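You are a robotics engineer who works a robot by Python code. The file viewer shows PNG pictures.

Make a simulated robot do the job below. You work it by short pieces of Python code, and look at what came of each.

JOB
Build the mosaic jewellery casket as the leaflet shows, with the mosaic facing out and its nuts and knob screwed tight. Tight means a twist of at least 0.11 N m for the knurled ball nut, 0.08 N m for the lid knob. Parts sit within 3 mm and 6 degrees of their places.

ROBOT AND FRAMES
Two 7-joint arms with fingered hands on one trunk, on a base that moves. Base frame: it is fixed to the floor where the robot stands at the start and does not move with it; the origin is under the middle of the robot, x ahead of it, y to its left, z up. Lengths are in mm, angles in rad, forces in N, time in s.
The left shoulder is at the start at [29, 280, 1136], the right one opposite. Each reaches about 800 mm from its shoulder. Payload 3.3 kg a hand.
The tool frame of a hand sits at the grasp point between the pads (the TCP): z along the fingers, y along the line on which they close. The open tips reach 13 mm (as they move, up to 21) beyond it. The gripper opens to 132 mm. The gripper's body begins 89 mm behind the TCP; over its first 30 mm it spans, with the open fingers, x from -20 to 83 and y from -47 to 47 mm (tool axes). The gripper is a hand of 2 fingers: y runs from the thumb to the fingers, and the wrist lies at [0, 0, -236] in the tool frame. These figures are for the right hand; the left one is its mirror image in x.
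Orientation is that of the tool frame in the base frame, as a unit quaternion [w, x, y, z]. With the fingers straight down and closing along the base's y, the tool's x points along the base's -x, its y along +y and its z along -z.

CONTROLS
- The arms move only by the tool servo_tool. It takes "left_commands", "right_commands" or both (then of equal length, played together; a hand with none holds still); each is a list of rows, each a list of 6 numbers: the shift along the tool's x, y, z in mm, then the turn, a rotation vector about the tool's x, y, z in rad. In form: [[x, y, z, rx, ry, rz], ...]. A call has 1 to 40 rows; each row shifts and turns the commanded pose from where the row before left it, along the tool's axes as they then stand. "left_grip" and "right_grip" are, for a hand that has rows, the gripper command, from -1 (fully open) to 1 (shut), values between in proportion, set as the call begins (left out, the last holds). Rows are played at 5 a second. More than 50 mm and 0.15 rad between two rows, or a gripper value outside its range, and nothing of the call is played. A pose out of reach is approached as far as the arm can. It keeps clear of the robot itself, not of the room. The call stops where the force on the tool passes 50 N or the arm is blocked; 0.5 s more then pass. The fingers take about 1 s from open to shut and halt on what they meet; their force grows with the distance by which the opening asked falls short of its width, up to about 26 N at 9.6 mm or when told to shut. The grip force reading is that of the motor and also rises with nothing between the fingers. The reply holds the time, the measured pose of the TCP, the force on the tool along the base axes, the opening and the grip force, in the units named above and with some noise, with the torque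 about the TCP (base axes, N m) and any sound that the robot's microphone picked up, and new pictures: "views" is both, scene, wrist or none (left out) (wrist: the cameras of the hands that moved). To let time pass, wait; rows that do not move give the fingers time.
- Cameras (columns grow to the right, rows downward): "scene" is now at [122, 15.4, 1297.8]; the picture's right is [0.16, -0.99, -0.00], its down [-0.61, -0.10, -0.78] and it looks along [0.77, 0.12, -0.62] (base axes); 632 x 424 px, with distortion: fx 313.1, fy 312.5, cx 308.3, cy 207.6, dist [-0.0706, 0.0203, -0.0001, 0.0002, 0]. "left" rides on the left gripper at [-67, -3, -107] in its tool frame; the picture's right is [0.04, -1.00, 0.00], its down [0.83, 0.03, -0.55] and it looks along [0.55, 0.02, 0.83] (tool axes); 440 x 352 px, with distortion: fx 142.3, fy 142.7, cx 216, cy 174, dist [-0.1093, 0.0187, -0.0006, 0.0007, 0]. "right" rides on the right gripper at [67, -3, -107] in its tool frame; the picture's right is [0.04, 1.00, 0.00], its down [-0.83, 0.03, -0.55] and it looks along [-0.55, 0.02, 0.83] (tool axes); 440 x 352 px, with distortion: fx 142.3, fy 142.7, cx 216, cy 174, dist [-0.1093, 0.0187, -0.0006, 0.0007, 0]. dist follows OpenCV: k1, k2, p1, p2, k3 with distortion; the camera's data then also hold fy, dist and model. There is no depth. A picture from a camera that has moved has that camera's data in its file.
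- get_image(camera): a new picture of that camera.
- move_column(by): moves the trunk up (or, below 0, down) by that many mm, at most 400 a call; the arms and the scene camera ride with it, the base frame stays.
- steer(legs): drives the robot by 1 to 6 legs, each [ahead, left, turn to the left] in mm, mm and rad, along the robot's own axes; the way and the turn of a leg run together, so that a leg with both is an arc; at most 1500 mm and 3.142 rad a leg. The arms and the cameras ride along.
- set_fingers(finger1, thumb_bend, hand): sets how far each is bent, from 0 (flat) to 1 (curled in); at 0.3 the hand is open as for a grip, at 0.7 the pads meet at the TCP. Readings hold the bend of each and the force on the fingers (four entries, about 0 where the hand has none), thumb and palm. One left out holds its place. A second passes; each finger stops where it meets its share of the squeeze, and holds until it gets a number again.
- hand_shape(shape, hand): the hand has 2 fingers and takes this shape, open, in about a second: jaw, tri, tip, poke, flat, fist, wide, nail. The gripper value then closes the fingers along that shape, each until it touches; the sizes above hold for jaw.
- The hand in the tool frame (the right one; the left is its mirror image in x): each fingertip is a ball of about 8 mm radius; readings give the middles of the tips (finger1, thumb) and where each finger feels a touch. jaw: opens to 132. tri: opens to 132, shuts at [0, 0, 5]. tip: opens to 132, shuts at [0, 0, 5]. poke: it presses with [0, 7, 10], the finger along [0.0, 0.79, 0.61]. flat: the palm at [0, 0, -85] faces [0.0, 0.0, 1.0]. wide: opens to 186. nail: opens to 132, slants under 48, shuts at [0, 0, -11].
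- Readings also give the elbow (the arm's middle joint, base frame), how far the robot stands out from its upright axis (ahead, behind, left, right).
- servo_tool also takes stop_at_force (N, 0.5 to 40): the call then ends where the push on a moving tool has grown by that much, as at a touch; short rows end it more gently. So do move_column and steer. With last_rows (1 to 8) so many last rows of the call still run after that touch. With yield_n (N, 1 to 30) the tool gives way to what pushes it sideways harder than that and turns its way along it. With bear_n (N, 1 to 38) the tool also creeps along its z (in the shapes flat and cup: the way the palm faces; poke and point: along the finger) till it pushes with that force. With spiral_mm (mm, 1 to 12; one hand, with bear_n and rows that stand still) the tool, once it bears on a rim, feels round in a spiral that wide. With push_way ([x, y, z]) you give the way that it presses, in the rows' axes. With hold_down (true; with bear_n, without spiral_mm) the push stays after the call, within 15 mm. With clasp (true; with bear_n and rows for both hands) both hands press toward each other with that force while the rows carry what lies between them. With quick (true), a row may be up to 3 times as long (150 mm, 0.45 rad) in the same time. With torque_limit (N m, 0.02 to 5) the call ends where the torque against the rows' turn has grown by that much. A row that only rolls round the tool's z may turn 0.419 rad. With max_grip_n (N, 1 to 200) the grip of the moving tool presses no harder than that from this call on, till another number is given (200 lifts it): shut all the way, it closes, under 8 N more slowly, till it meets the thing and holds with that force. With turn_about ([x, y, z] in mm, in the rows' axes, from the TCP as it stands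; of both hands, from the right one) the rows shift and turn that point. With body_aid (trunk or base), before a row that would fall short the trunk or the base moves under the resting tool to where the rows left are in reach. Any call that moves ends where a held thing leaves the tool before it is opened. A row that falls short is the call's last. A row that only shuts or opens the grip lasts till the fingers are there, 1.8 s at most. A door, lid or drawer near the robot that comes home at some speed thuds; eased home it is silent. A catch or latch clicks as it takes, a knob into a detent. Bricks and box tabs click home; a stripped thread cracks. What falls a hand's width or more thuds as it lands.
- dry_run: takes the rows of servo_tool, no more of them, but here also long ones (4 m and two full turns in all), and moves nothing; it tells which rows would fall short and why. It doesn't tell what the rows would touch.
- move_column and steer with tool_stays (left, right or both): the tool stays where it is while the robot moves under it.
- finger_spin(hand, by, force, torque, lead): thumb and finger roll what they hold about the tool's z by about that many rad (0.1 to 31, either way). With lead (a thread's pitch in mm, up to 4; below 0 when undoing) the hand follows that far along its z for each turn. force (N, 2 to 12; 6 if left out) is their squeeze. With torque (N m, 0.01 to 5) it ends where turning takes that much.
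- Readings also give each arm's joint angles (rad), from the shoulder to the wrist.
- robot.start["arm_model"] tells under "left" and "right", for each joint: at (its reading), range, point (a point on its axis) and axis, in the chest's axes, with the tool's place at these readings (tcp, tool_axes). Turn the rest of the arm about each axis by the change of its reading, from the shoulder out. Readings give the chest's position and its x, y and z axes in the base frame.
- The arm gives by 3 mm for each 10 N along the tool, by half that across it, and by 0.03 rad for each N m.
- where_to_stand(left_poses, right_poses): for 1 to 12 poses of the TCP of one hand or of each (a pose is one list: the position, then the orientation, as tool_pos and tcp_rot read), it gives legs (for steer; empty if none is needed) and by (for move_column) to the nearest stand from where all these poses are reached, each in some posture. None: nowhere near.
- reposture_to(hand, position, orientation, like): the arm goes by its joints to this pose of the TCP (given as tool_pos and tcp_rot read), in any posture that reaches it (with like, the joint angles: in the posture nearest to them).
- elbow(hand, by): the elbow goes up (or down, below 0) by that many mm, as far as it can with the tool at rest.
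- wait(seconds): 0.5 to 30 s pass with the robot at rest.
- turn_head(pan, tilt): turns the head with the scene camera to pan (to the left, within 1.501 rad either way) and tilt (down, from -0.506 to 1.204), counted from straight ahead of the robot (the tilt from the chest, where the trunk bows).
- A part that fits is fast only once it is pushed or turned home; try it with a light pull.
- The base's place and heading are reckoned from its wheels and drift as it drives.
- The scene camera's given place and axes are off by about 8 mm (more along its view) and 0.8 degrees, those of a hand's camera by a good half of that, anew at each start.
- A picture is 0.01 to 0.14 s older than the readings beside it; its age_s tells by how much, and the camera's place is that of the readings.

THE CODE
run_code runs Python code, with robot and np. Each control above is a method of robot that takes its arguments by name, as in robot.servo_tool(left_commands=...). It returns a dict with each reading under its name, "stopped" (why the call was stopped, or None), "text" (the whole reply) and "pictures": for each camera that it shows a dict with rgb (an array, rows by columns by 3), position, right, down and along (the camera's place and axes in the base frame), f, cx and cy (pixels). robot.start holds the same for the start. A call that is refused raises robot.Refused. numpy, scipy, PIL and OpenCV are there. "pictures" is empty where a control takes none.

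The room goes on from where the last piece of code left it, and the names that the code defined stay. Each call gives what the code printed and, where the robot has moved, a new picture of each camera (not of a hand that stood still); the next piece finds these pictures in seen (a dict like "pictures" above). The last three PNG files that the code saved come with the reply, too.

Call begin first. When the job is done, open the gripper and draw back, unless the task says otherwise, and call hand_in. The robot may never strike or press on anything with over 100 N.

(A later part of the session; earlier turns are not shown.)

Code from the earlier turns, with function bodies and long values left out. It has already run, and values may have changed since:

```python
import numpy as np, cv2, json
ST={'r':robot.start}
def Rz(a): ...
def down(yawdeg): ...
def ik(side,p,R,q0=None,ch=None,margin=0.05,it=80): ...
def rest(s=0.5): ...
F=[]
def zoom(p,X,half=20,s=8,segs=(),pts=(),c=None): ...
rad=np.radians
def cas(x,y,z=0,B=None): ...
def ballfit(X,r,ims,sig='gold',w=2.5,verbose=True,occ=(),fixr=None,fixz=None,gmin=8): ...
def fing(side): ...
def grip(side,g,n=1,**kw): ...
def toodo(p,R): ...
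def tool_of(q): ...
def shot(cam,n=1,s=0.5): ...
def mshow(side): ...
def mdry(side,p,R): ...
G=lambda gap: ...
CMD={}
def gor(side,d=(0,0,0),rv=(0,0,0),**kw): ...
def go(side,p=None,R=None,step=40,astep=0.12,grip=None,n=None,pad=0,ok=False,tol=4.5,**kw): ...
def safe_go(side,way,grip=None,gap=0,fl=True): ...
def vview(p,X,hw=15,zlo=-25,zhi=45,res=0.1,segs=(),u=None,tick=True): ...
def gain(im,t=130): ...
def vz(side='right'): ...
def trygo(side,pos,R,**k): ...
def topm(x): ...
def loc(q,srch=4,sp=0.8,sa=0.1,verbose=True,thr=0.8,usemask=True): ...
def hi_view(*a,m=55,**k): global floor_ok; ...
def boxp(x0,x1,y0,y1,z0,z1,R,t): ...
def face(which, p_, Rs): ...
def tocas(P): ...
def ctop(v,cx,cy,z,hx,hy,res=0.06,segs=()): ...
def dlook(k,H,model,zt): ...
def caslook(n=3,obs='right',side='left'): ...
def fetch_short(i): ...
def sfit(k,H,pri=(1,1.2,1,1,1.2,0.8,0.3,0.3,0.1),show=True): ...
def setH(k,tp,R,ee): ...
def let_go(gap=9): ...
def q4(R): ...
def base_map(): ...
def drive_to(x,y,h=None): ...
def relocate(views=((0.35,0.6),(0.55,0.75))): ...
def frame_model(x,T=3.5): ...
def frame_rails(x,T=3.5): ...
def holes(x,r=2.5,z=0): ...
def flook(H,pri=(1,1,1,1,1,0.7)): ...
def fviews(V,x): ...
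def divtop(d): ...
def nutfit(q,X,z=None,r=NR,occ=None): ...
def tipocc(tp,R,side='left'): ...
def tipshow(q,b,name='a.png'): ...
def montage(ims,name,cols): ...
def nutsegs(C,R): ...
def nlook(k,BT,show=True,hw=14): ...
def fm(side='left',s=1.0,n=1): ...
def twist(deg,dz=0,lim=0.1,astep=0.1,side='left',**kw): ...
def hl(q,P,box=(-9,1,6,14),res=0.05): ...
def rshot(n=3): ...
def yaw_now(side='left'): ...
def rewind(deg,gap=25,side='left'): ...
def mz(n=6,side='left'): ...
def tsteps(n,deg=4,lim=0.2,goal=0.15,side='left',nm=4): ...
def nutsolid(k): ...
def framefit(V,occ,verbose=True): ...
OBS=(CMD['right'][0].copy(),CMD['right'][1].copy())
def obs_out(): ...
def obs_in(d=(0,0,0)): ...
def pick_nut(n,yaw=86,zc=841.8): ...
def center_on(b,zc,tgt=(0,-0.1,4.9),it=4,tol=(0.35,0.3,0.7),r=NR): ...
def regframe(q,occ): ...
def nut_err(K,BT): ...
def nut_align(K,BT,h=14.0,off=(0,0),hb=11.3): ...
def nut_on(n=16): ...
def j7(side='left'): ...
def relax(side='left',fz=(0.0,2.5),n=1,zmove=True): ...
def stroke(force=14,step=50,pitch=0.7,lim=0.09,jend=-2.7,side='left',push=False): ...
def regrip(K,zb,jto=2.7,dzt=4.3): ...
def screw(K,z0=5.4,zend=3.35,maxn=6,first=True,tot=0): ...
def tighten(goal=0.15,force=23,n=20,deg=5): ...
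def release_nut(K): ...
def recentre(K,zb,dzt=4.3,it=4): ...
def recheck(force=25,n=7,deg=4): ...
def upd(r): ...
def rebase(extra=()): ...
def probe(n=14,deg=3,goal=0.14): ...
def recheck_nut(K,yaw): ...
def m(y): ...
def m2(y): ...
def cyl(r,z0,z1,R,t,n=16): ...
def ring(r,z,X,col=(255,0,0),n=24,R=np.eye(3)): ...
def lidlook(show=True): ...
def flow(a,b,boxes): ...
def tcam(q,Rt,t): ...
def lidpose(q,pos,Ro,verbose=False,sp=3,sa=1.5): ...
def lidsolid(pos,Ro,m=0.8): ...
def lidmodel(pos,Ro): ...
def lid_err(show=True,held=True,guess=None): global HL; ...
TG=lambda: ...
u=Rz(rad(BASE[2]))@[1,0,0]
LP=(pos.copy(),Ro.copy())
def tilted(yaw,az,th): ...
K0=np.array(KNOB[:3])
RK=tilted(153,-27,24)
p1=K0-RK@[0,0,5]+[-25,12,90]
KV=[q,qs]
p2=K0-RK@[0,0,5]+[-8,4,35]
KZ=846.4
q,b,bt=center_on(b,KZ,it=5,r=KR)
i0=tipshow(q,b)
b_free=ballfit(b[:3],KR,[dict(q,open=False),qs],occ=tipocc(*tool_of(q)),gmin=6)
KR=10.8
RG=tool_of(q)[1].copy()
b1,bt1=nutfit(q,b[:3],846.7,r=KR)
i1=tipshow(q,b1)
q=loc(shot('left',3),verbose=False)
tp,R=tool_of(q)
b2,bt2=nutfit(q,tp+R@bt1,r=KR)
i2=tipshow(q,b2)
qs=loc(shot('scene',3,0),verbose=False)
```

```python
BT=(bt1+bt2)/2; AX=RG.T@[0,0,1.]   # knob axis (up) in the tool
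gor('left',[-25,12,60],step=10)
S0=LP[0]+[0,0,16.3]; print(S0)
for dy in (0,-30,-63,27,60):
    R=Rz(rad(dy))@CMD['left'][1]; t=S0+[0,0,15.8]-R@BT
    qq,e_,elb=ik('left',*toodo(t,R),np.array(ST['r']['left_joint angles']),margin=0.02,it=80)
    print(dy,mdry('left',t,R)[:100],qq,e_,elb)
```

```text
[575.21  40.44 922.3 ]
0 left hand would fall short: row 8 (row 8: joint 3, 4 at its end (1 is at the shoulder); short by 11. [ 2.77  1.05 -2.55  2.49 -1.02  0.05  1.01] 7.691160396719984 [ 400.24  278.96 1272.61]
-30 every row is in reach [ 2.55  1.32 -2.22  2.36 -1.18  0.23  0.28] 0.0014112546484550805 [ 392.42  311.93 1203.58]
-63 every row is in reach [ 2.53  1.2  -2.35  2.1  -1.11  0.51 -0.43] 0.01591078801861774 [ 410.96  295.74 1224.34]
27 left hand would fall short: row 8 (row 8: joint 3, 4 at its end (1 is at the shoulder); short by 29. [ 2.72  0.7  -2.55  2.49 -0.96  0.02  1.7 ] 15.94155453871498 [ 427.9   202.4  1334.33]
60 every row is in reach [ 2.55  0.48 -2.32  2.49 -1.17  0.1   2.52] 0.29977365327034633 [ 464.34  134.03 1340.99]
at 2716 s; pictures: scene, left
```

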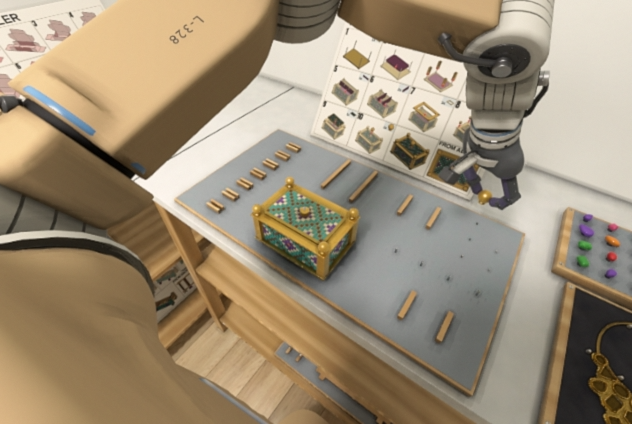

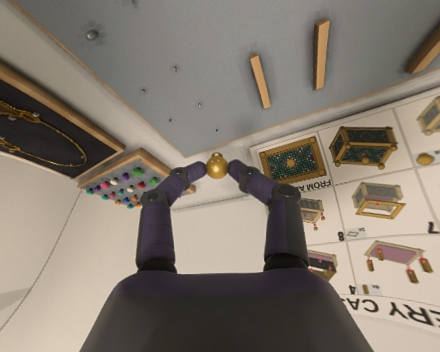

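```python
RS=Rz(rad(-65))@RG
gor('left',[-40,20,55],step=15)
t=S0+[0,0,15.8+45]-RS@BT
print(mdry('left',t,RS))
safe_go('left',[(t,RS)],gap=19)
CMD['left']=vz('left')
trygo('left',S0+[0,0,15.8+14]-RS@BT,RS,step=6)
safe_go('right',[(OBS[0]+[-5,-40,25],OBS[1]),(OBS[0]+[-5,0,0],OBS[1])])
def camlid(q):
    """camera registered on the seated lid (pose LP)"""
    st=[f['on'] for f in F]
    for f in F: f['on']=f['name'].startswith('nl')
    try: q2=loc(q,srch=5,sp=1.5,sa=0.15,verbose=True,usemask=False)
    finally:
        for f,s in zip(F,st): f['on']=s
    return q2
def knob_err(fit=True):
    global BTm
    q=camlid(shot('left',4)); tp,R=tool_of(q)
    if fit:
        b,BTm=nutfit(q,tp+R@BT,r=KR)
    C=tp+R@(BTm if fit else BT); d=C-(S0+[0,0,15.8]); ax=R@AX
    print('ball over stud',d,'axis tilt',np.degrees(ax[:2]),'in tool',BTm,'F',ST['r']['left_force']); return d,R,q,C
def kshow(q,C,R):
    qs=camlid(shot('scene',4,0)); qr=shot('right',5,0); ax=R@AX
    segs=[(S0,S0-[0,0,8],(0,255,0)),(C,C-ax*15.8,(255,0,0))]+ring(2,0,S0,(0,255,0),12)+ring(6,0,C-ax*15.8)
    ims=[gain(vview(v,S0,16,-18,44,0.11,sg)) for sg in((),segs) for v in (q,qs,qr)]
    montage(ims,'a.png',6); return qs,qr
d,R,q,C=knob_err(); qs,qr=kshow(q,C,R)
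```

```text
every row is in reach
path clearance 174 floor ok True ik err 0.0
path clearance 137 floor ok True ik err 0.0
loc left 4 d [ 1.74  1.87 -1.41] [-0.07 -0.12 -0.07] med 0.12
ball over stud [ 0.21  0.9  13.1 ] axis tilt [-0.3   0.18] in tool [-0.24  0.74  4.85] F [-0.6, 0.0, -1.5]
loc scene 4 d [ 0.06 -0.54  0.58] [ 0.   -0.03  0.03] med 0.04
at 2727 s; pictures: scene, right, left, a.png
```

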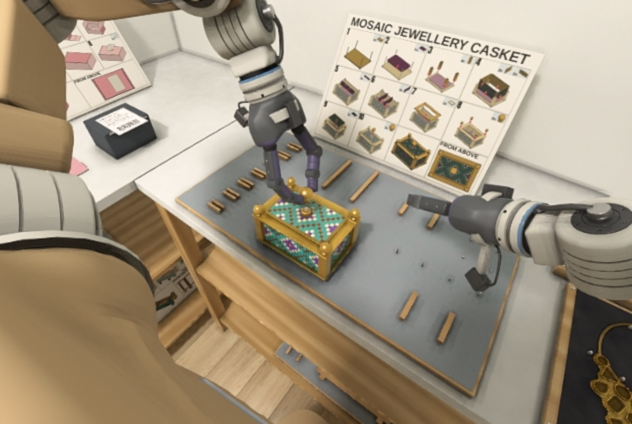

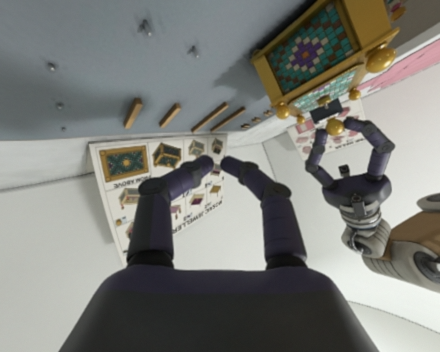

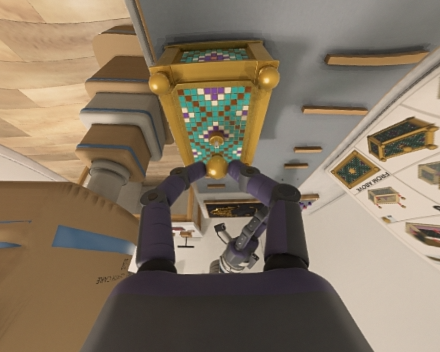

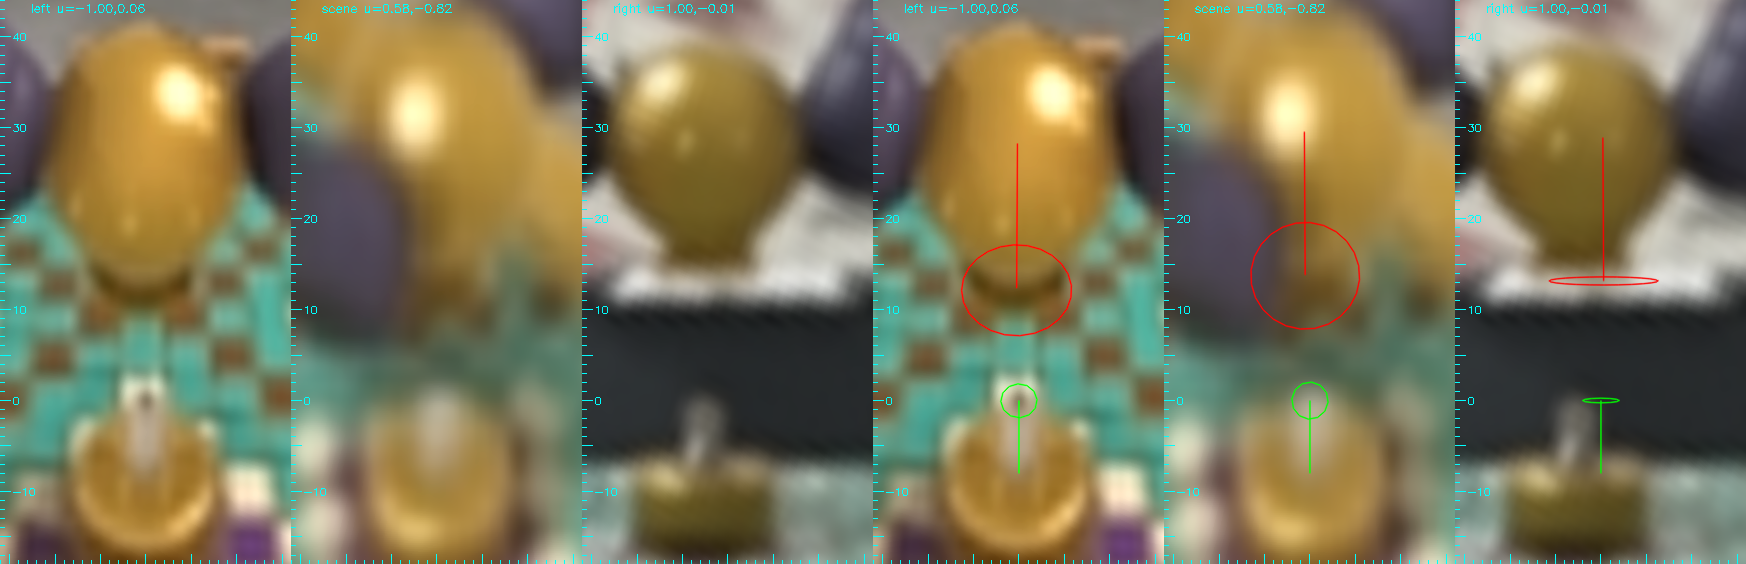

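```python
BT=(BT+BTm)/2
gor('left',[-d[0]-0.2,-d[1],-(d[2]-4)],step=2.5,stop_at_force=2.5); gor('left',[0,0,-3],step=1.3,stop_at_force=2.5)
for i in range(5):
    d,R,q,C=knob_err(fit=False)
    if abs(d[:2]+[0.15,0]).max()<0.35: break
    gor('left',[-(d[0]+0.15)*0.75,-d[1]*0.75,3.5-d[2]],step=3); gor('left',[0,0,-2.5],step=1.3,stop_at_force=2.5)
def kshow(q,C,R):
    qs=camlid(shot('scene',4,0)); qr=shot('right',5,0); ax=R@AX
    segs=[(S0,S0-[0,0,8],(0,255,0)),(C,C-ax*14.2,(255,0,0))]+ring(2,0,S0,(0,255,0),12)+ring(5.2,0,C-ax*14.2)
    ims=[gain(vview(v,S0,16,-18,30,0.07,sg)) for v,sg in ((q,segs),(qs,segs),(qs,()),(qr,()))]
    montage(ims,'a.png',4); return qs,qr
qs,qr=kshow(q,C,R)
```

```text
loc left 4 d [0.72 0.84 0.01] [-0.14 -0.11  0.  ] med 0.19
ball over stud [0.26 0.11 2.14] axis tilt [-0.16  0.07] in tool [-0.24  0.74  4.85] F [-0.5, -0.6, -0.7]
loc left 2 d [ 0.22  0.21 -0.66] [0.   0.03 0.06] med 0.07
ball over stud [-0.4  -1.15 -0.22] axis tilt [-0.13  0.03] in tool [-0.24  0.74  4.85] F [0.9, 0.4, -0.7]
loc left 3 d [ 0.98  1.   -0.48] [ 0.01 -0.05 -0.03] med 0.09
ball over stud [-0.09  0.5   0.51] axis tilt [-0.19  0.06] in tool [-0.24  0.74  4.85] F [0.3, -0.6, -0.3]
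loc left 2 d [ 0.58  1.73 -0.71] [ 0.04 -0.    0.02] med 0.02
ball over stud [-0.52  0.11  1.4 ] axis tilt [-0.06  0.06] in tool [-0.24  0.74  4.85] F [-0.2, 0.9, -0.5]
loc left 2 d [ 0.5   0.85 -2.  ] [0.04 0.01 0.05] med 0.06
ball over stud [0.24 0.13 1.28] axis tilt [-0.01 -0.01] in tool [-0.24  0.74  4.85] F [-0.1, -0.4, -1.2]
loc scene 4 d [ 0.52 -0.02 -0.22] [ 0.02 -0.02 -0.03] med 0.04
at 2739 s; pictures: scene, left, a.png
```

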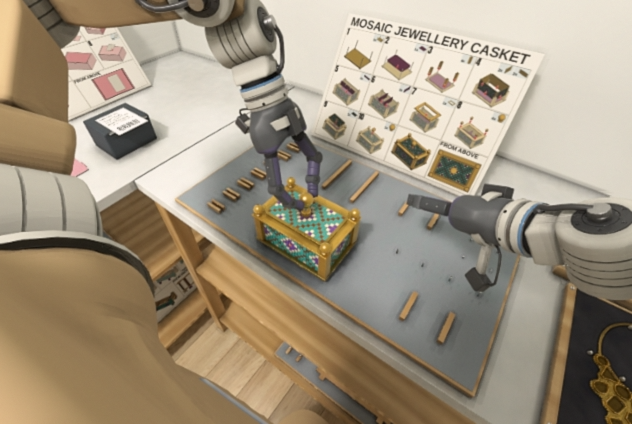

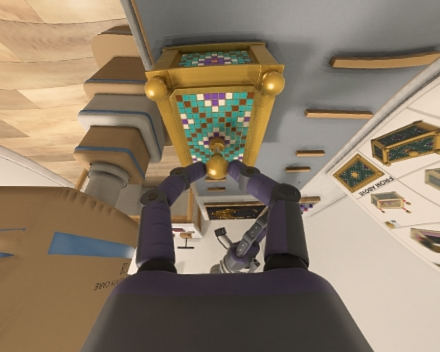

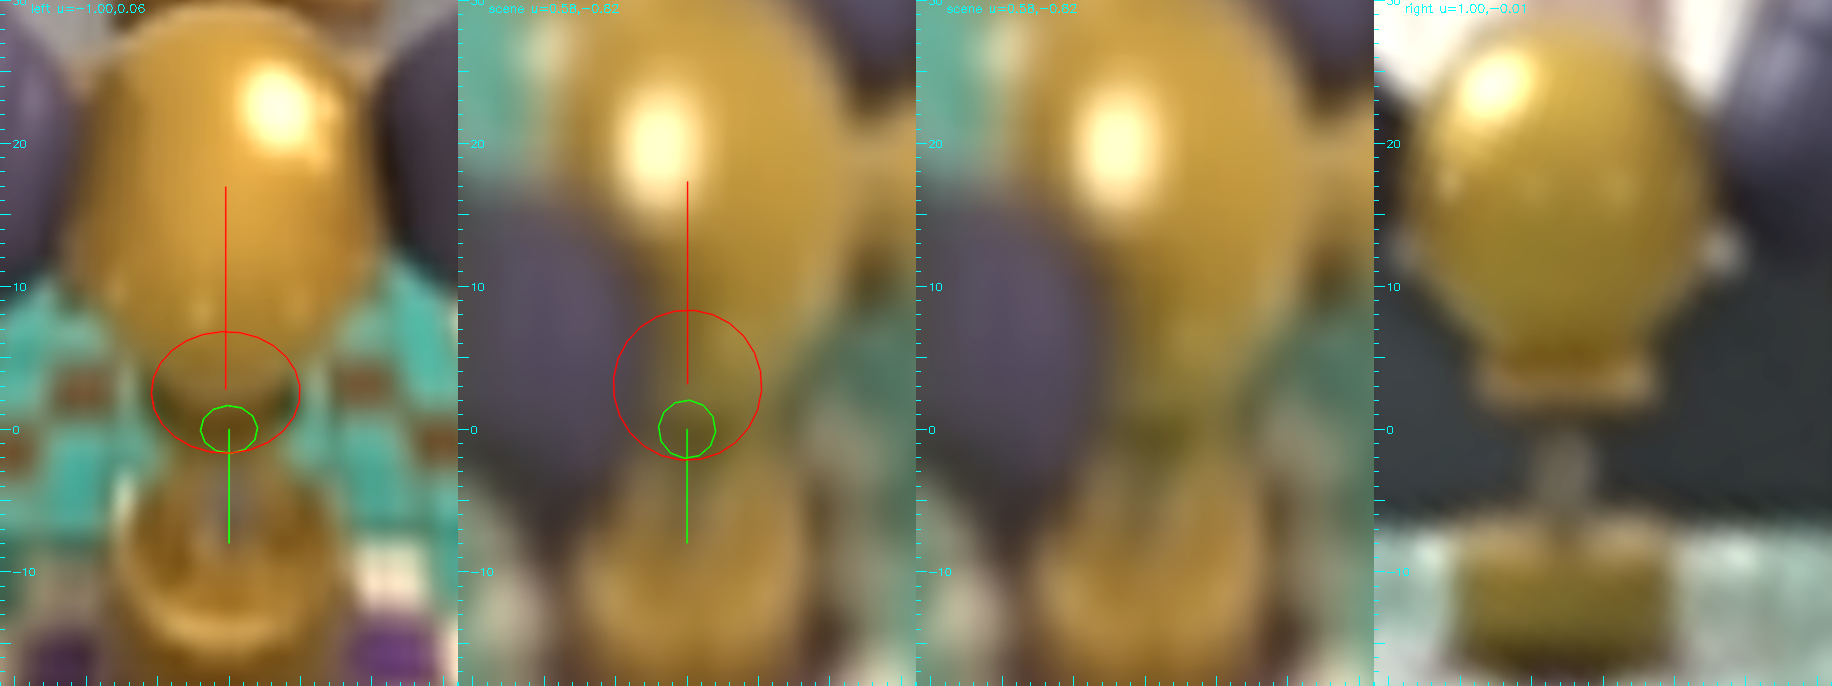

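```python
nut_on(16)
d,R,q,C=knob_err(fit=True); qs,qr=kshow(q,C,R); fing('left')
```

```text
0 [ 0.37 -0.24 -0.16];  1 [-0.02  0.37 -0.85];  2 [-0.15  0.06 -0.71];  3 [ 0.1   0.03 -0.3 ];  4 [ 0.04  0.05 -0.62];  5 [-0.02  0.39 -0.79];  6 [ 0.07 -0.08 -0.65];  7 [-0.19  0.03 -0.74];  8 [ 0.06 -0.12 -0.41];  9 [-0.04 -0.15 -0.47];  10 [ 0.09  0.07 -1.63];  11 [ 0.36  0.16 -2.03];  12 [0.79 0.59 0.47];  13 [0.63 0.35 0.22];  14 [-0.56 -0.05  3.41];
loc left 2 d [ 0.47  1.52 -1.5 ] [0.04 0.01 0.04] med 0.04
ball over stud [-0.26  0.11 -6.81] axis tilt [-0.1   0.06] in tool [-0.41  1.03  4.78] F [-1.3, -0.4, 3.0]
loc scene 3 d [0.46 0.11 0.15] [ 0.01 -0.03  0.01] med 0.02
tip 18.9 [[0.5, 17.5, 4.9], [-0.1, -16.3, 5.5]] [0.64, 0.65] 6.1 [6.2, 0.0, 0.0, 0.1, 5.3, 0.0]
at 2755 s; pictures: scene, left, a.png
```

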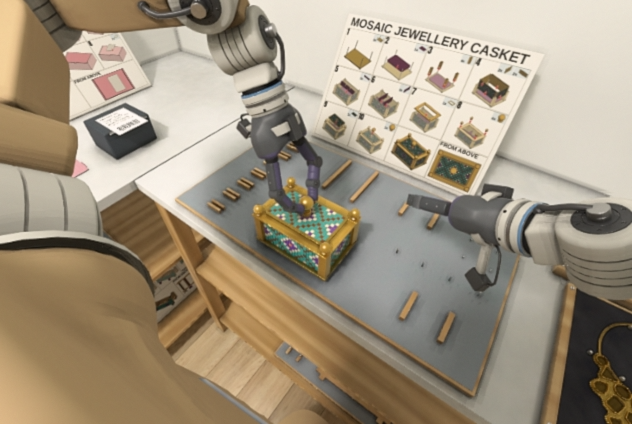

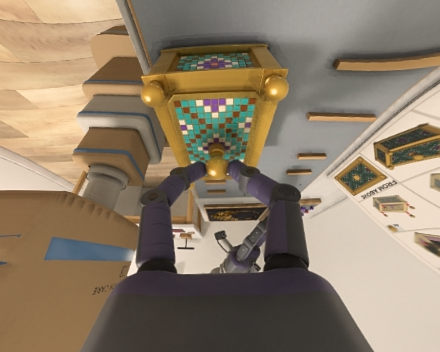

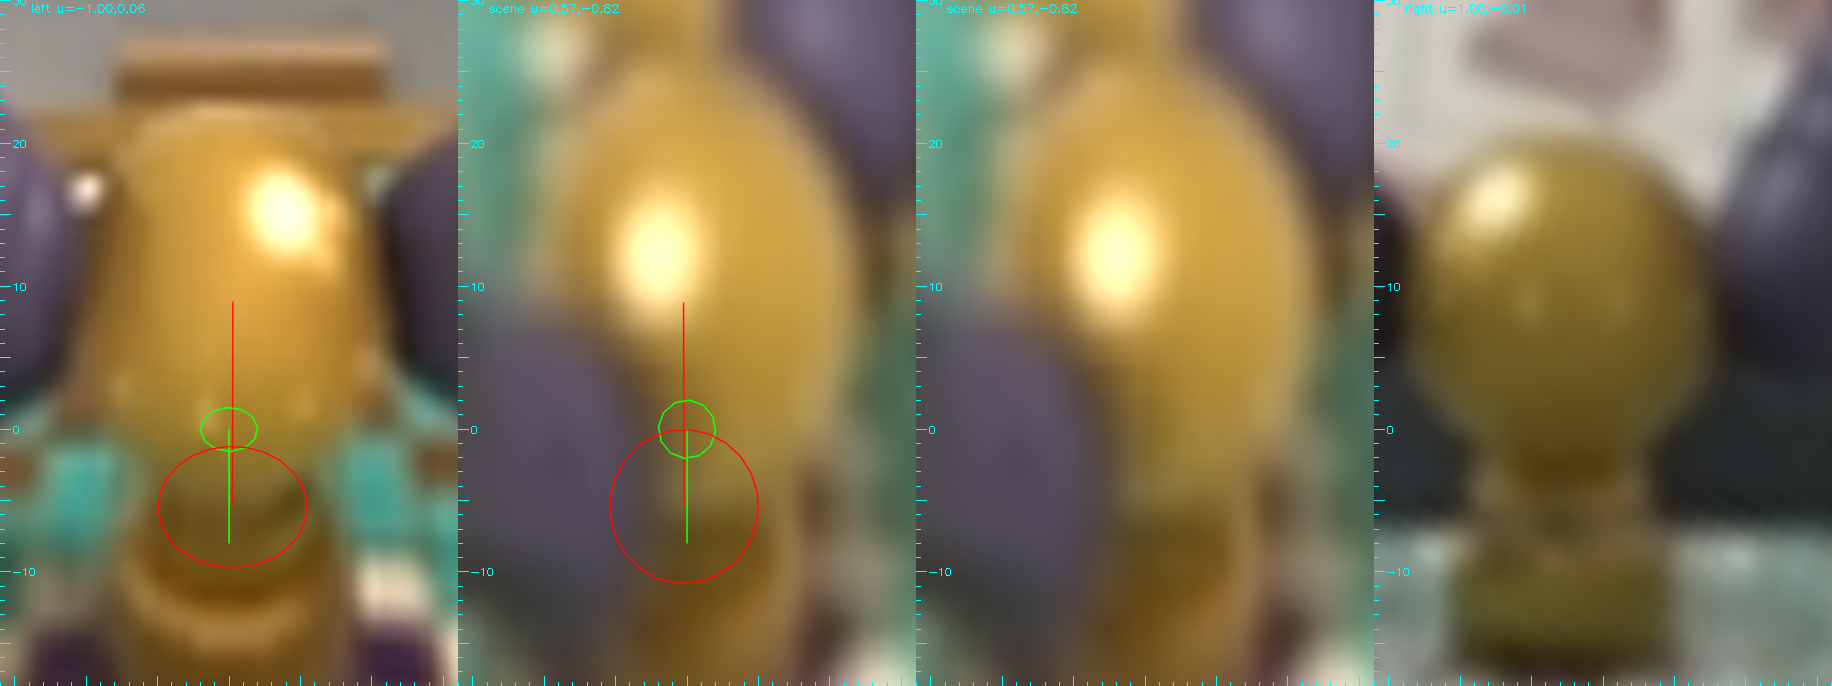

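```python
gor('left',[0,0,0.4])
grip('left',1,max_grip_n=3); rest(); grip('left',G(32)); rest(0.8); fing('left'); mshow('left')
gor('left',[0,0,16],step=2); gor('left',[0,0,14],step=6)
CMD['left']=vz('left')
trygo('left',S0+[0,0,45],down(88),step=10)
print(j7())
def kside(n=5):
    qr=shot('right',n); return gain(vview(qr,S0+[-2.7,0,0],16,-16,26,0.07))
i0=kside()
q=camlid(shot('left',4)); qs=camlid(shot('scene',4,0))
b=ballfit(S0+[0,0,9.3],KR,[q,qs],gmin=6); print(b[:3]-S0)
montage([i0,gain(zoom(q,b[:3],(30,26),11,pts=[b[:3]]))],'a.png',2)
```

```text
tip 31.2 [[-0.3, 23.8, 4.8], [0.0, -24.1, 5.4]] [0.6, 0.61] 0.0 [0.0, 0.1, 0.0, 0.0, 0.0, 0.0]
t=2758.0 left p=[576.4   40.95 935.7 ] ypr=[88.09 24.09  0.49] F=[0.4, 0.7, 0.0] M=[0.0, 0.0, 0.01] gap=31.2 gf=0.0 stop=None
-0.195
loc left 5 d [1.38 2.11 0.29] [ 0.   -0.04  0.14] med 0.09
loc scene 4 d [-0.02 -0.45  1.05] [-0.02 -0.05  0.09] med 0.05
ball [575.35  40.15 930.86  10.86] 36 0.22
[ 0.14 -0.29  8.56]
at 2764 s; pictures: scene, left, a.png
```

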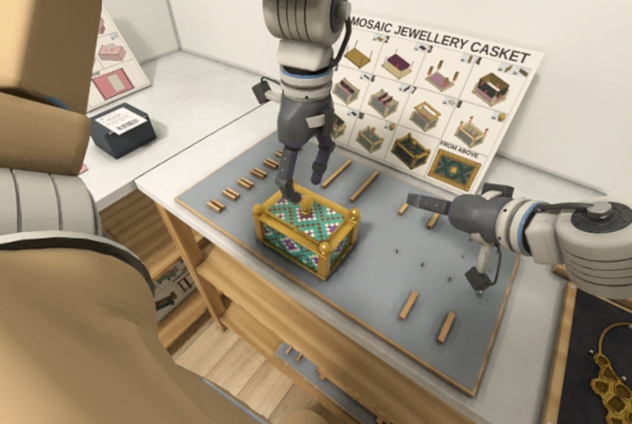

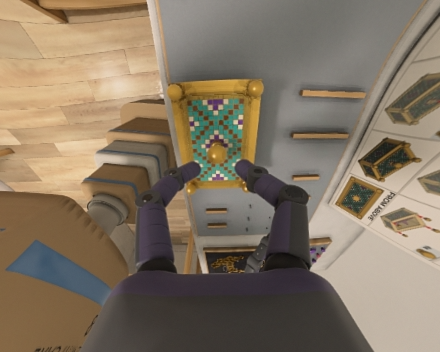

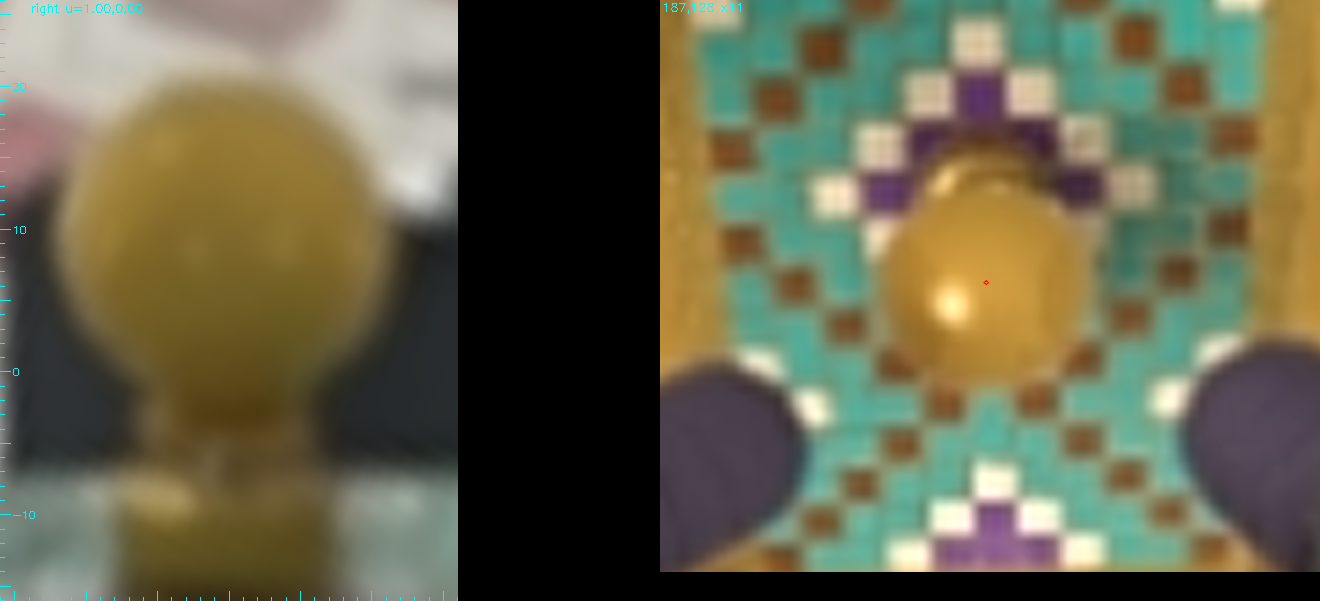

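```python
def camlid(q,verbose=False):
    st=[f['on'] for f in F]
    for f in F: f['on']=f['name'].startswith('nl')
    try: q2=loc(q,srch=5,sp=1.5,sa=0.15,verbose=verbose,usemask=False)
    finally:
        for f,s in zip(F,st): f['on']=s
    return q2
def kerr(zb,dzt=4.5):
    q=camlid(shot('left',3)); tp,R=tool_of(q); b,bt=nutfit(q,S0+[0,0,zb],r=11)
    d1=tp+R@[0,0,dzt]-(S0+[0,0,zb]); d2=-R@(bt-[0,0,dzt]); d=(d1+d2)/2
    print('  tips-ball by lid',d1,'by ball',d2,'r',round(b[3],2),'tilt',np.degrees(R[:2,2])); return d,R,q,b
def kcentre(zb,it=4,tol=0.45):
    for i in range(it):
        d,R2,q,b=kerr(zb)
        if (abs(d[:2]).max()<tol and abs(d[2])<0.55) or i==it-1: break
        dr=np.cross(R2[:,2],[0,0,-1.])*0.7
        gor('left',-d*0.8+[0,0,2.5],dr); gor('left',[0,0,-2.5],step=1.3,stop_at_force=3)
    return d,q,b
rewind(np.degrees(2.7-j7()),gap=32); print(j7())
CMD['left']=vz('left')
go('left',S0+[0,0,9.2+4.5+9],step=6); d,R2,q,b=kerr(9.2)
gor('left',[-d[0],-d[1],-3],np.cross(R2[:,2],[0,0,-1.])*0.7); gor('left',[0,0,3-d[2]],step=2,stop_at_force=3)
d,q,b=kcentre(9.2)
montage([tipshow(q,b),kside()],'a.png',2)
```

```text
2.698
  tips-ball by lid [0.44 0.37 9.11] by ball [0.27 0.15 9.11] r 11.08 tilt [-0.23  0.41]
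  tips-ball by lid [0.11 0.07 0.01] by ball [-0.01 -0.51  0.01] r 11.05 tilt [-0.01 -0.19]
at 2775 s; pictures: scene, left, a.png
```

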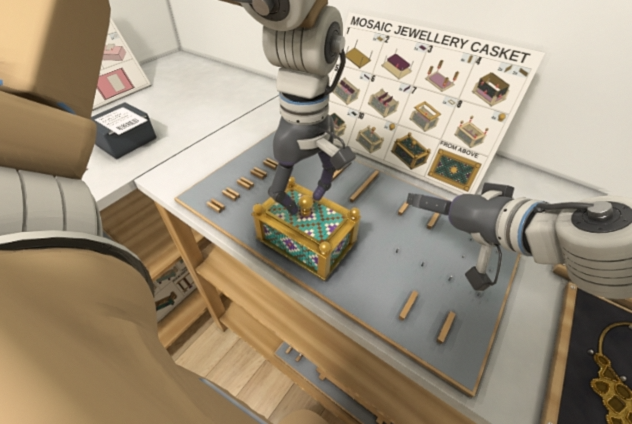

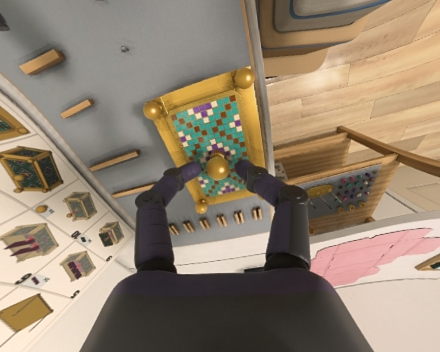

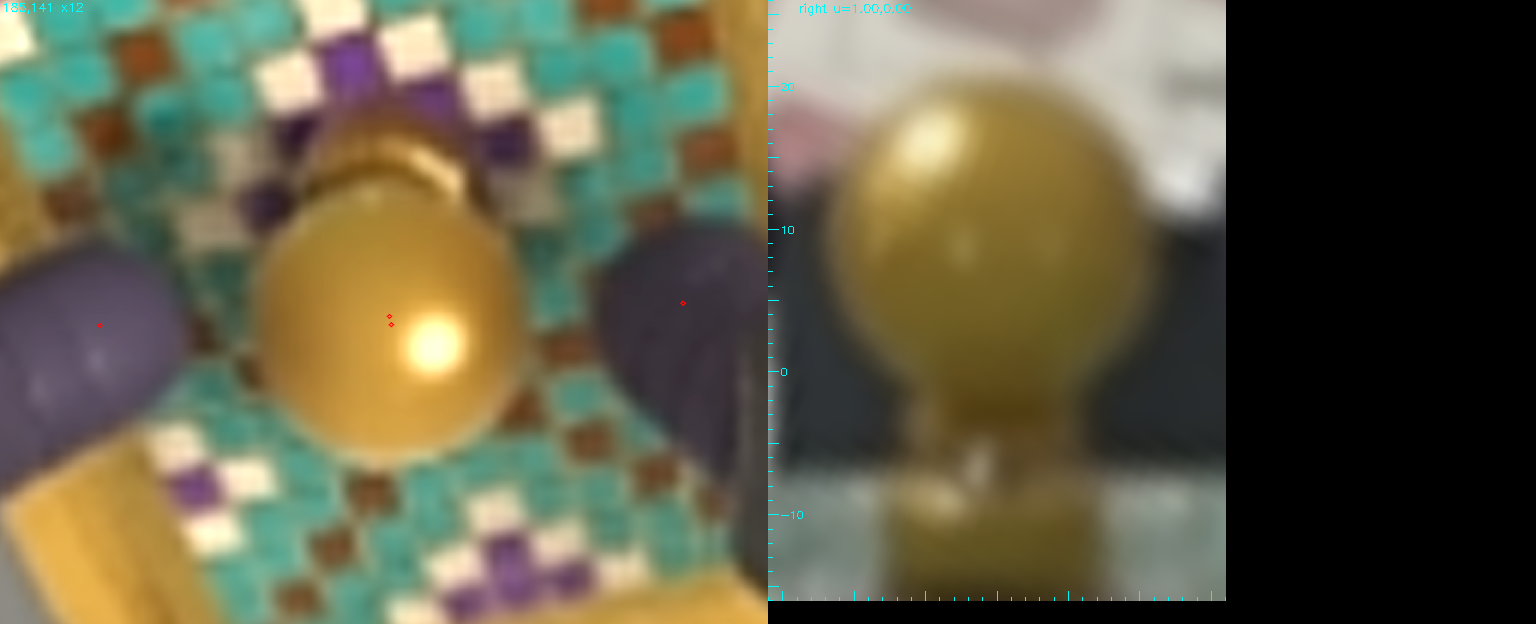

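```python
i0=kside()
st,a=stroke(force=8,lim=0.065,push=True); KT=a
fing('left')
rewind(np.degrees(2.7-j7()),gap=32)
d,q,b=kcentre(9.2-0.7*KT/360)
montage([i0,kside(),tipshow(q,b)],'a.png',3)
```

```text
stroke 311 (Mz,Fz,Flat) [(0.01, -0.2, 2.0), (0.02, 0.1, 3.5), (0.0, 0.2, 3.0), (0.02, 0.1, 0.3), (0.04, 1.1, 0.6), (0.0, -0.1, 0.1), (0.06, 0.4, 0.7)] gap 19.5
tip 19.5 [[-0.5, 17.1, 5.1], [0.1, -16.3, 3.7]] [0.64, 0.64] 8.0 [6.9, 0.0, 0.0, 0.1, 7.7, 0.0]
  tips-ball by lid [-1.41 -0.32 -0.94] by ball [-1.55 -0.89 -0.94] r 11.05 tilt [0.06 0.26]
  tips-ball by lid [ 0.07 -0.14  0.1 ] by ball [-0.09 -0.51  0.1 ] r 11.06 tilt [ 0.26 -0.19]
at 2813 s; pictures: scene, a.png
```

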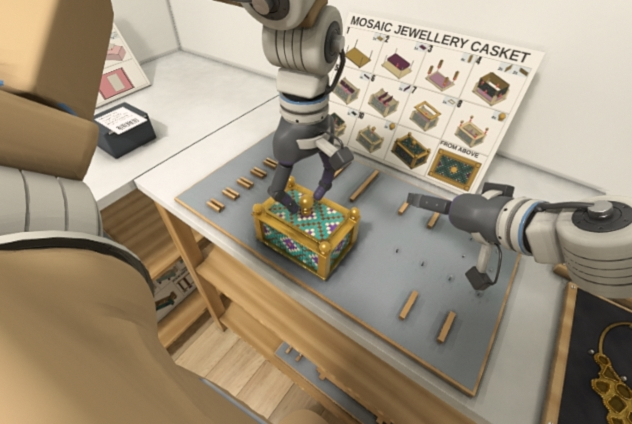

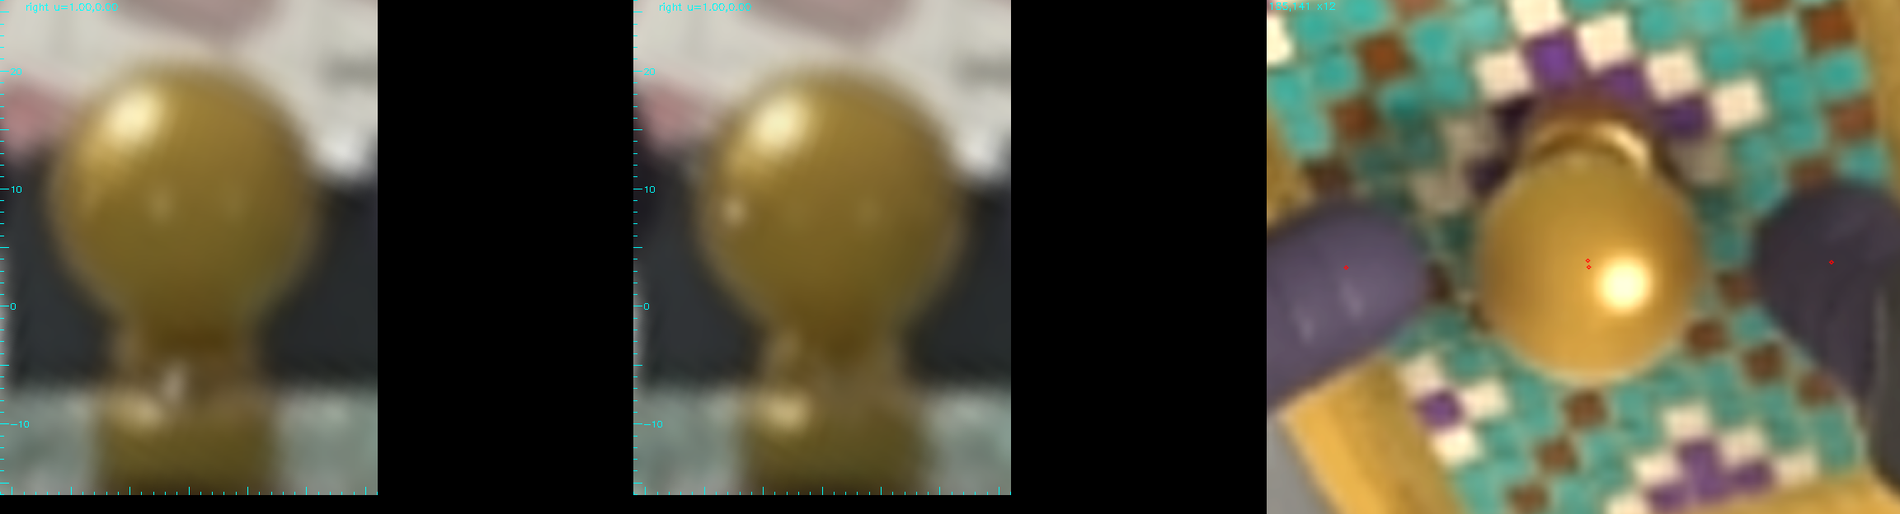

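```python
st,a=stroke(force=10,step=35,lim=0.065); KT+=a; print(KT,mz(8))
if not st:
    rewind(np.degrees(2.7-j7()),gap=32)
    d,q,b=kcentre(9.2-0.7*KT/360)
montage([i0,kside()],'a.png',3)
```

```text
stroke 308 (Mz,Fz,Flat) [(0.02, -0.0, 0.2), (0.0, -0.1, 0.5), (0.02, -0.4, 1.0), (0.02, -0.5, 0.3), (0.01, -0.1, 0.0), (0.03, 0.1, 1.8), (0.01, 0.0, 0.6), (0.03, 0.0, 1.1), (0.04, 0.3, 0.1)] gap 18.7
619.4246723159331 (array([ 0.01, -0.01, -0.01]), array([-0.1, -0. , -0.2]))
  tips-ball by lid [-0.17 -0.78  0.48] by ball [-0.41 -1.18  0.48] r 11.08 tilt [-0.05 -0.11]
  tips-ball by lid [0.77 0.34 0.91] by ball [ 0.57 -0.06  0.91] r 11.11 tilt [-0.09 -0.13]
  tips-ball by lid [-0.15 -0.31 -0.32] by ball [-0.35 -0.75 -0.32] r 11.08 tilt [-0.06 -0.02]
  tips-ball by lid [-0.16  0.32  0.15] by ball [-0.24 -0.01  0.15] r 11.06 tilt [0.29 0.14]
at 2859 s; pictures: scene, a.png
```

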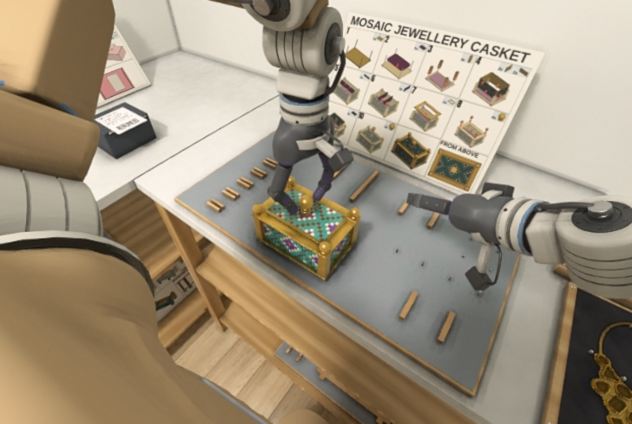

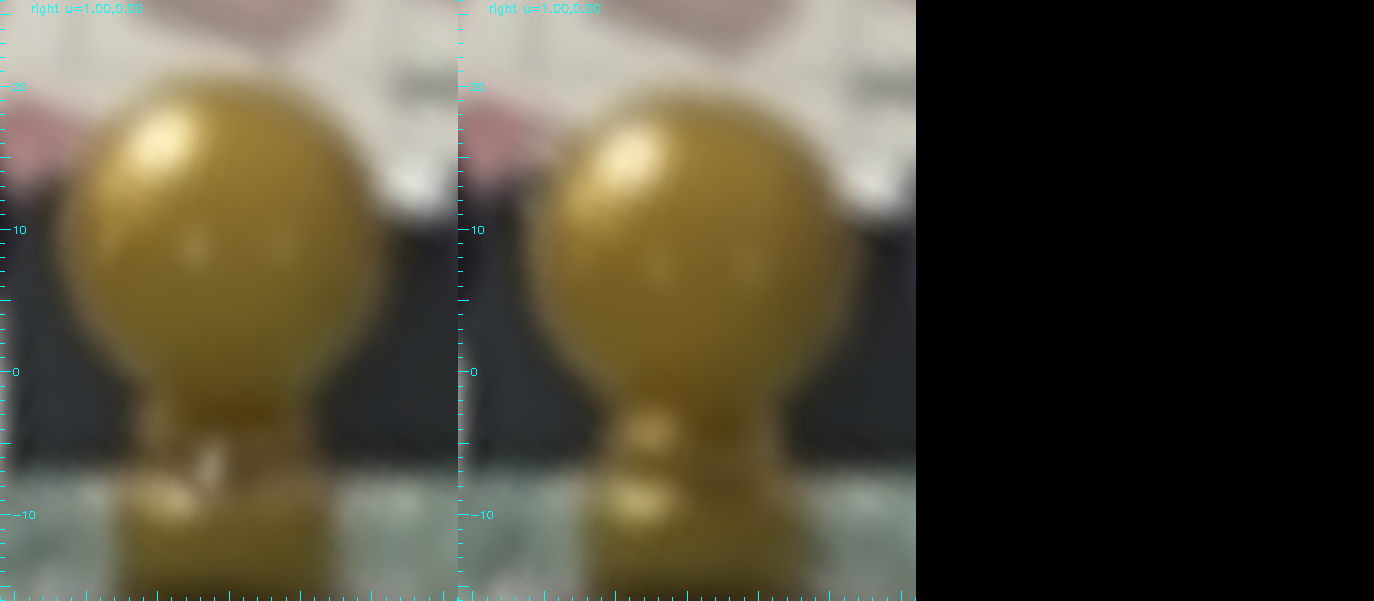

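```python
st,a=stroke(force=10,step=35,lim=0.065); KT+=a; print(KT,mz(8))
if not st:
    rewind(np.degrees(2.7-j7()),gap=32)
    d,q,b=kcentre(9.2-0.7*KT/360)
montage([i0,kside()],'a.png',3)
```

```text
stroke 309 (Mz,Fz,Flat) [(0.04, 0.1, 1.5), (0.02, -0.1, 0.3), (0.0, 0.1, 2.8), (0.0, -0.6, 4.7), (0.01, -0.0, 3.8), (-0.01, 0.3, 2.5), (-0.02, -0.1, 1.5), (-0.04, 0.2, 0.6), (0.02, 0.1, 0.2)] gap 16.3
928.6499943480384 (array([-0.  , -0.01,  0.01]), array([-1.2, -0.4, -0. ]))
  tips-ball by lid [-0.21 -1.06  0.54] by ball [-0.31 -1.4   0.54] r 11.13 tilt [ 0.29 -0.2 ]
  tips-ball by lid [-0.82 -0.43  0.68] by ball [-0.98 -0.8   0.68] r 11.11 tilt [-0.11  0.24]
  tips-ball by lid [ 0.6  -0.3   0.33] by ball [ 0.39 -0.68  0.33] r 11.05 tilt [ 0.04 -0.22]
  tips-ball by lid [-0.39  0.85 -0.83] by ball [-0.52  0.66 -0.83] r 11.14 tilt [ 0.07 -0.23]
at 2906 s; pictures: scene, a.png
```

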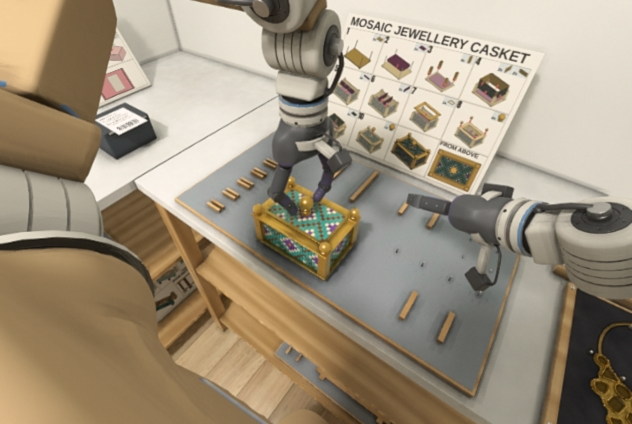

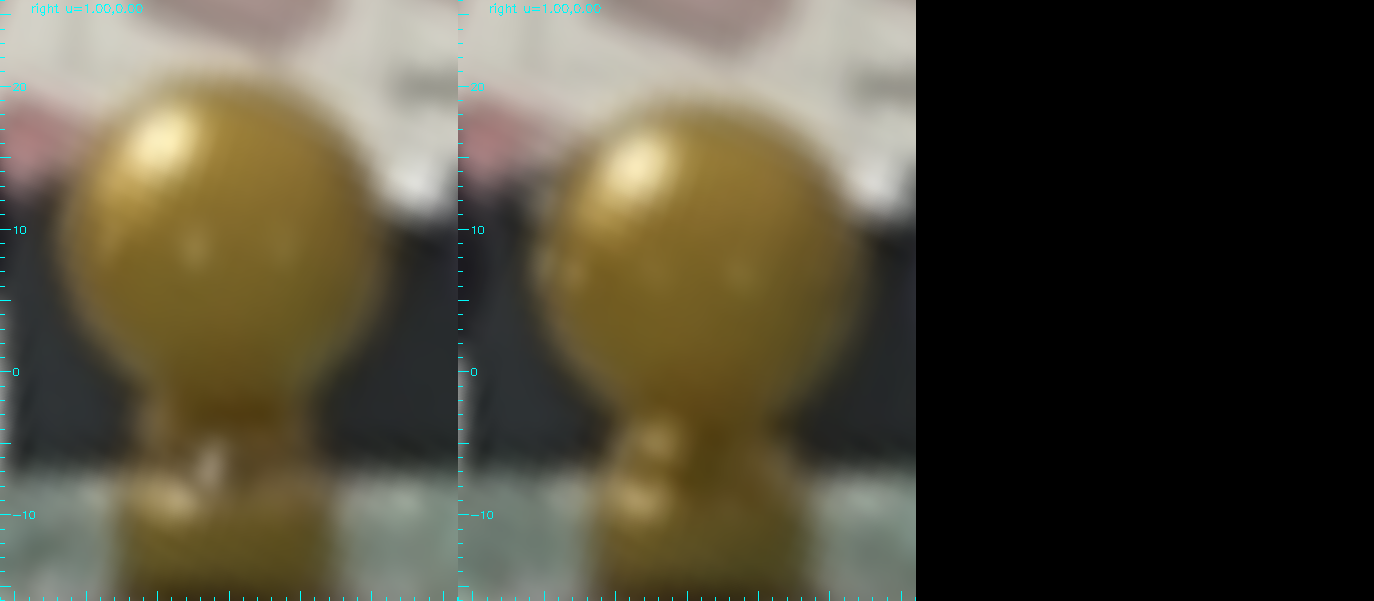

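```python
d,q,b=kcentre(7.3,it=5,tol=0.4)
grip('left',1,max_grip_n=13); rest(); relax(n=2,zmove=False)
def kturn(step=20,until=0.035,n=16):
    global KT
    for i in range(n):
        if j7()<-2.4: print('wrist near its end'); return False
        y0=j7(); r=twist(step,-0.7*step/360,0.065,astep=0.07); KT+=np.degrees(y0-j7())
        m,f=mz(4); print(round(KT),'Mz',round(m[2],3),'F',f,(r['stopped'] or '')[:70])
        if r['stopped'] or m[2]>until: return True
        lat=np.where(abs(f[:2])>0.8,f[:2]*0.12,0); dz=-0.2 if f[2]<-0.8 else (0.2 if f[2]>2.5 else 0)
        if abs(lat).max()>0 or dz: gor('left',[lat[0],lat[1],dz])
    return False
st=kturn(); print(st,j7()); fing('left')
q=camlid(shot('left',3)); tp,R=tool_of(q); b,bt=nutfit(q,S0+[0,0,7.2],r=11); print(bt)
montage([kside(),tipshow(q,b)],'a.png',3)
```

```text
tips-ball by lid [-0.38  0.85 -0.73] by ball [-0.48  0.67 -0.73] r 11.15 tilt [ 0.08 -0.22]
  tips-ball by lid [0.63 0.19 1.04] by ball [ 0.45 -0.3   1.04] r 11.06 tilt [0.15 0.45]
  tips-ball by lid [0.02 0.47 0.4 ] by ball [-0.15  0.08  0.4 ] r 11.16 tilt [-0.36  0.03]
948 Mz 0.03 F [ 0.8  0.6 -0. ] 
968 Mz 0.0 F [ 1.6 -0.7 -0. ] 
988 Mz 0.005 F [ 1.   0.6 -0.1] 
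1008 Mz 0.022 F [ 2.4 -1.9  0.1] 
1028 Mz 0.015 F [ 0.9 -3.  -0. ] 
1048 Mz 0.025 F [ 0.1 -2.9  0.1] 
1068 Mz 0.042 F [-0.3 -3.   0.1] 
True 0.248
tip 17.2 [[-0.3, 16.9, 6.0], [-0.3, -17.0, 3.7]] [0.65, 0.65] 12.7 [13.6, 0.0, 0.0, 0.0, 12.1, 0.0]
[-1.36  0.58  3.11]
at 2939 s; pictures: scene, left, a.png
```

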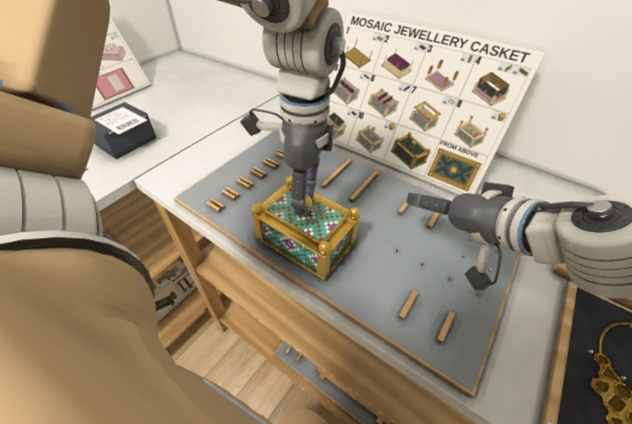

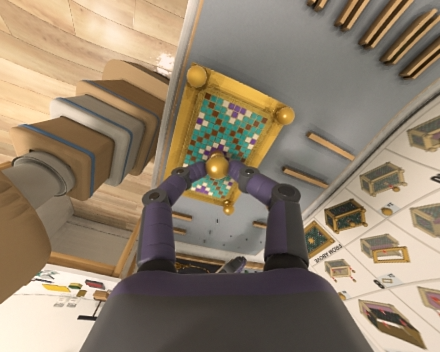

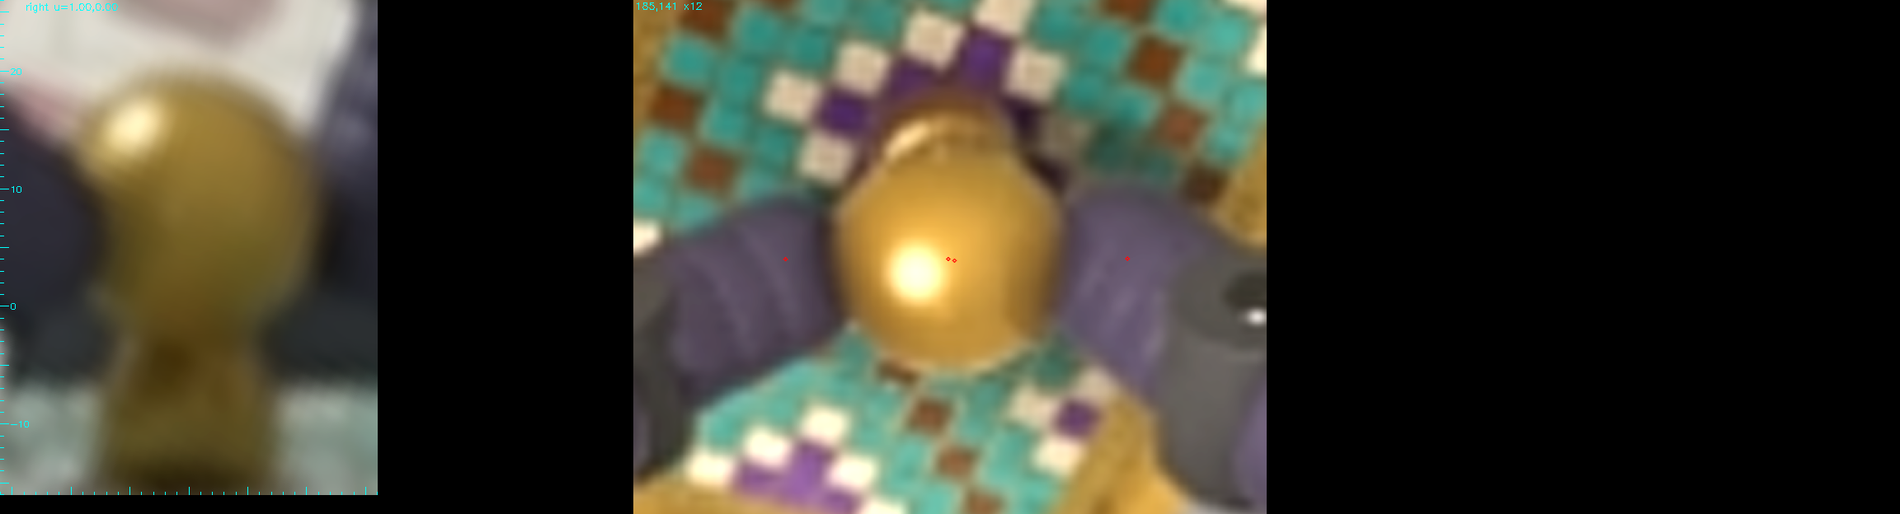

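```python
ia=kside()
grip('left',1,max_grip_n=5); rest(); grip('left',G(32)); rest(); mshow('left')
ib=kside(); qr=shot('right',5,0)
montage([ia,ib,gain(vview(qr,cas(0,-56,59.5),58,-14,30,0.12,u=u))],'a.png',3)
d,R2,q,b=kerr(7.2)
```

```text
t=2942.3 left p=[576.8   40.25 935.1 ] ypr=[111.66   0.16  -0.38] F=[0.4, 0.2, -0.2] M=[0.02, -0.02, -0.02] gap=31.3 gf=0.1 stop=None
  tips-ball by lid [1.2  0.19 0.45] by ball [0.95 0.67 0.45] r 11.06 tilt [0.37 0.03]
at 2943 s; pictures: scene, left, a.png
```

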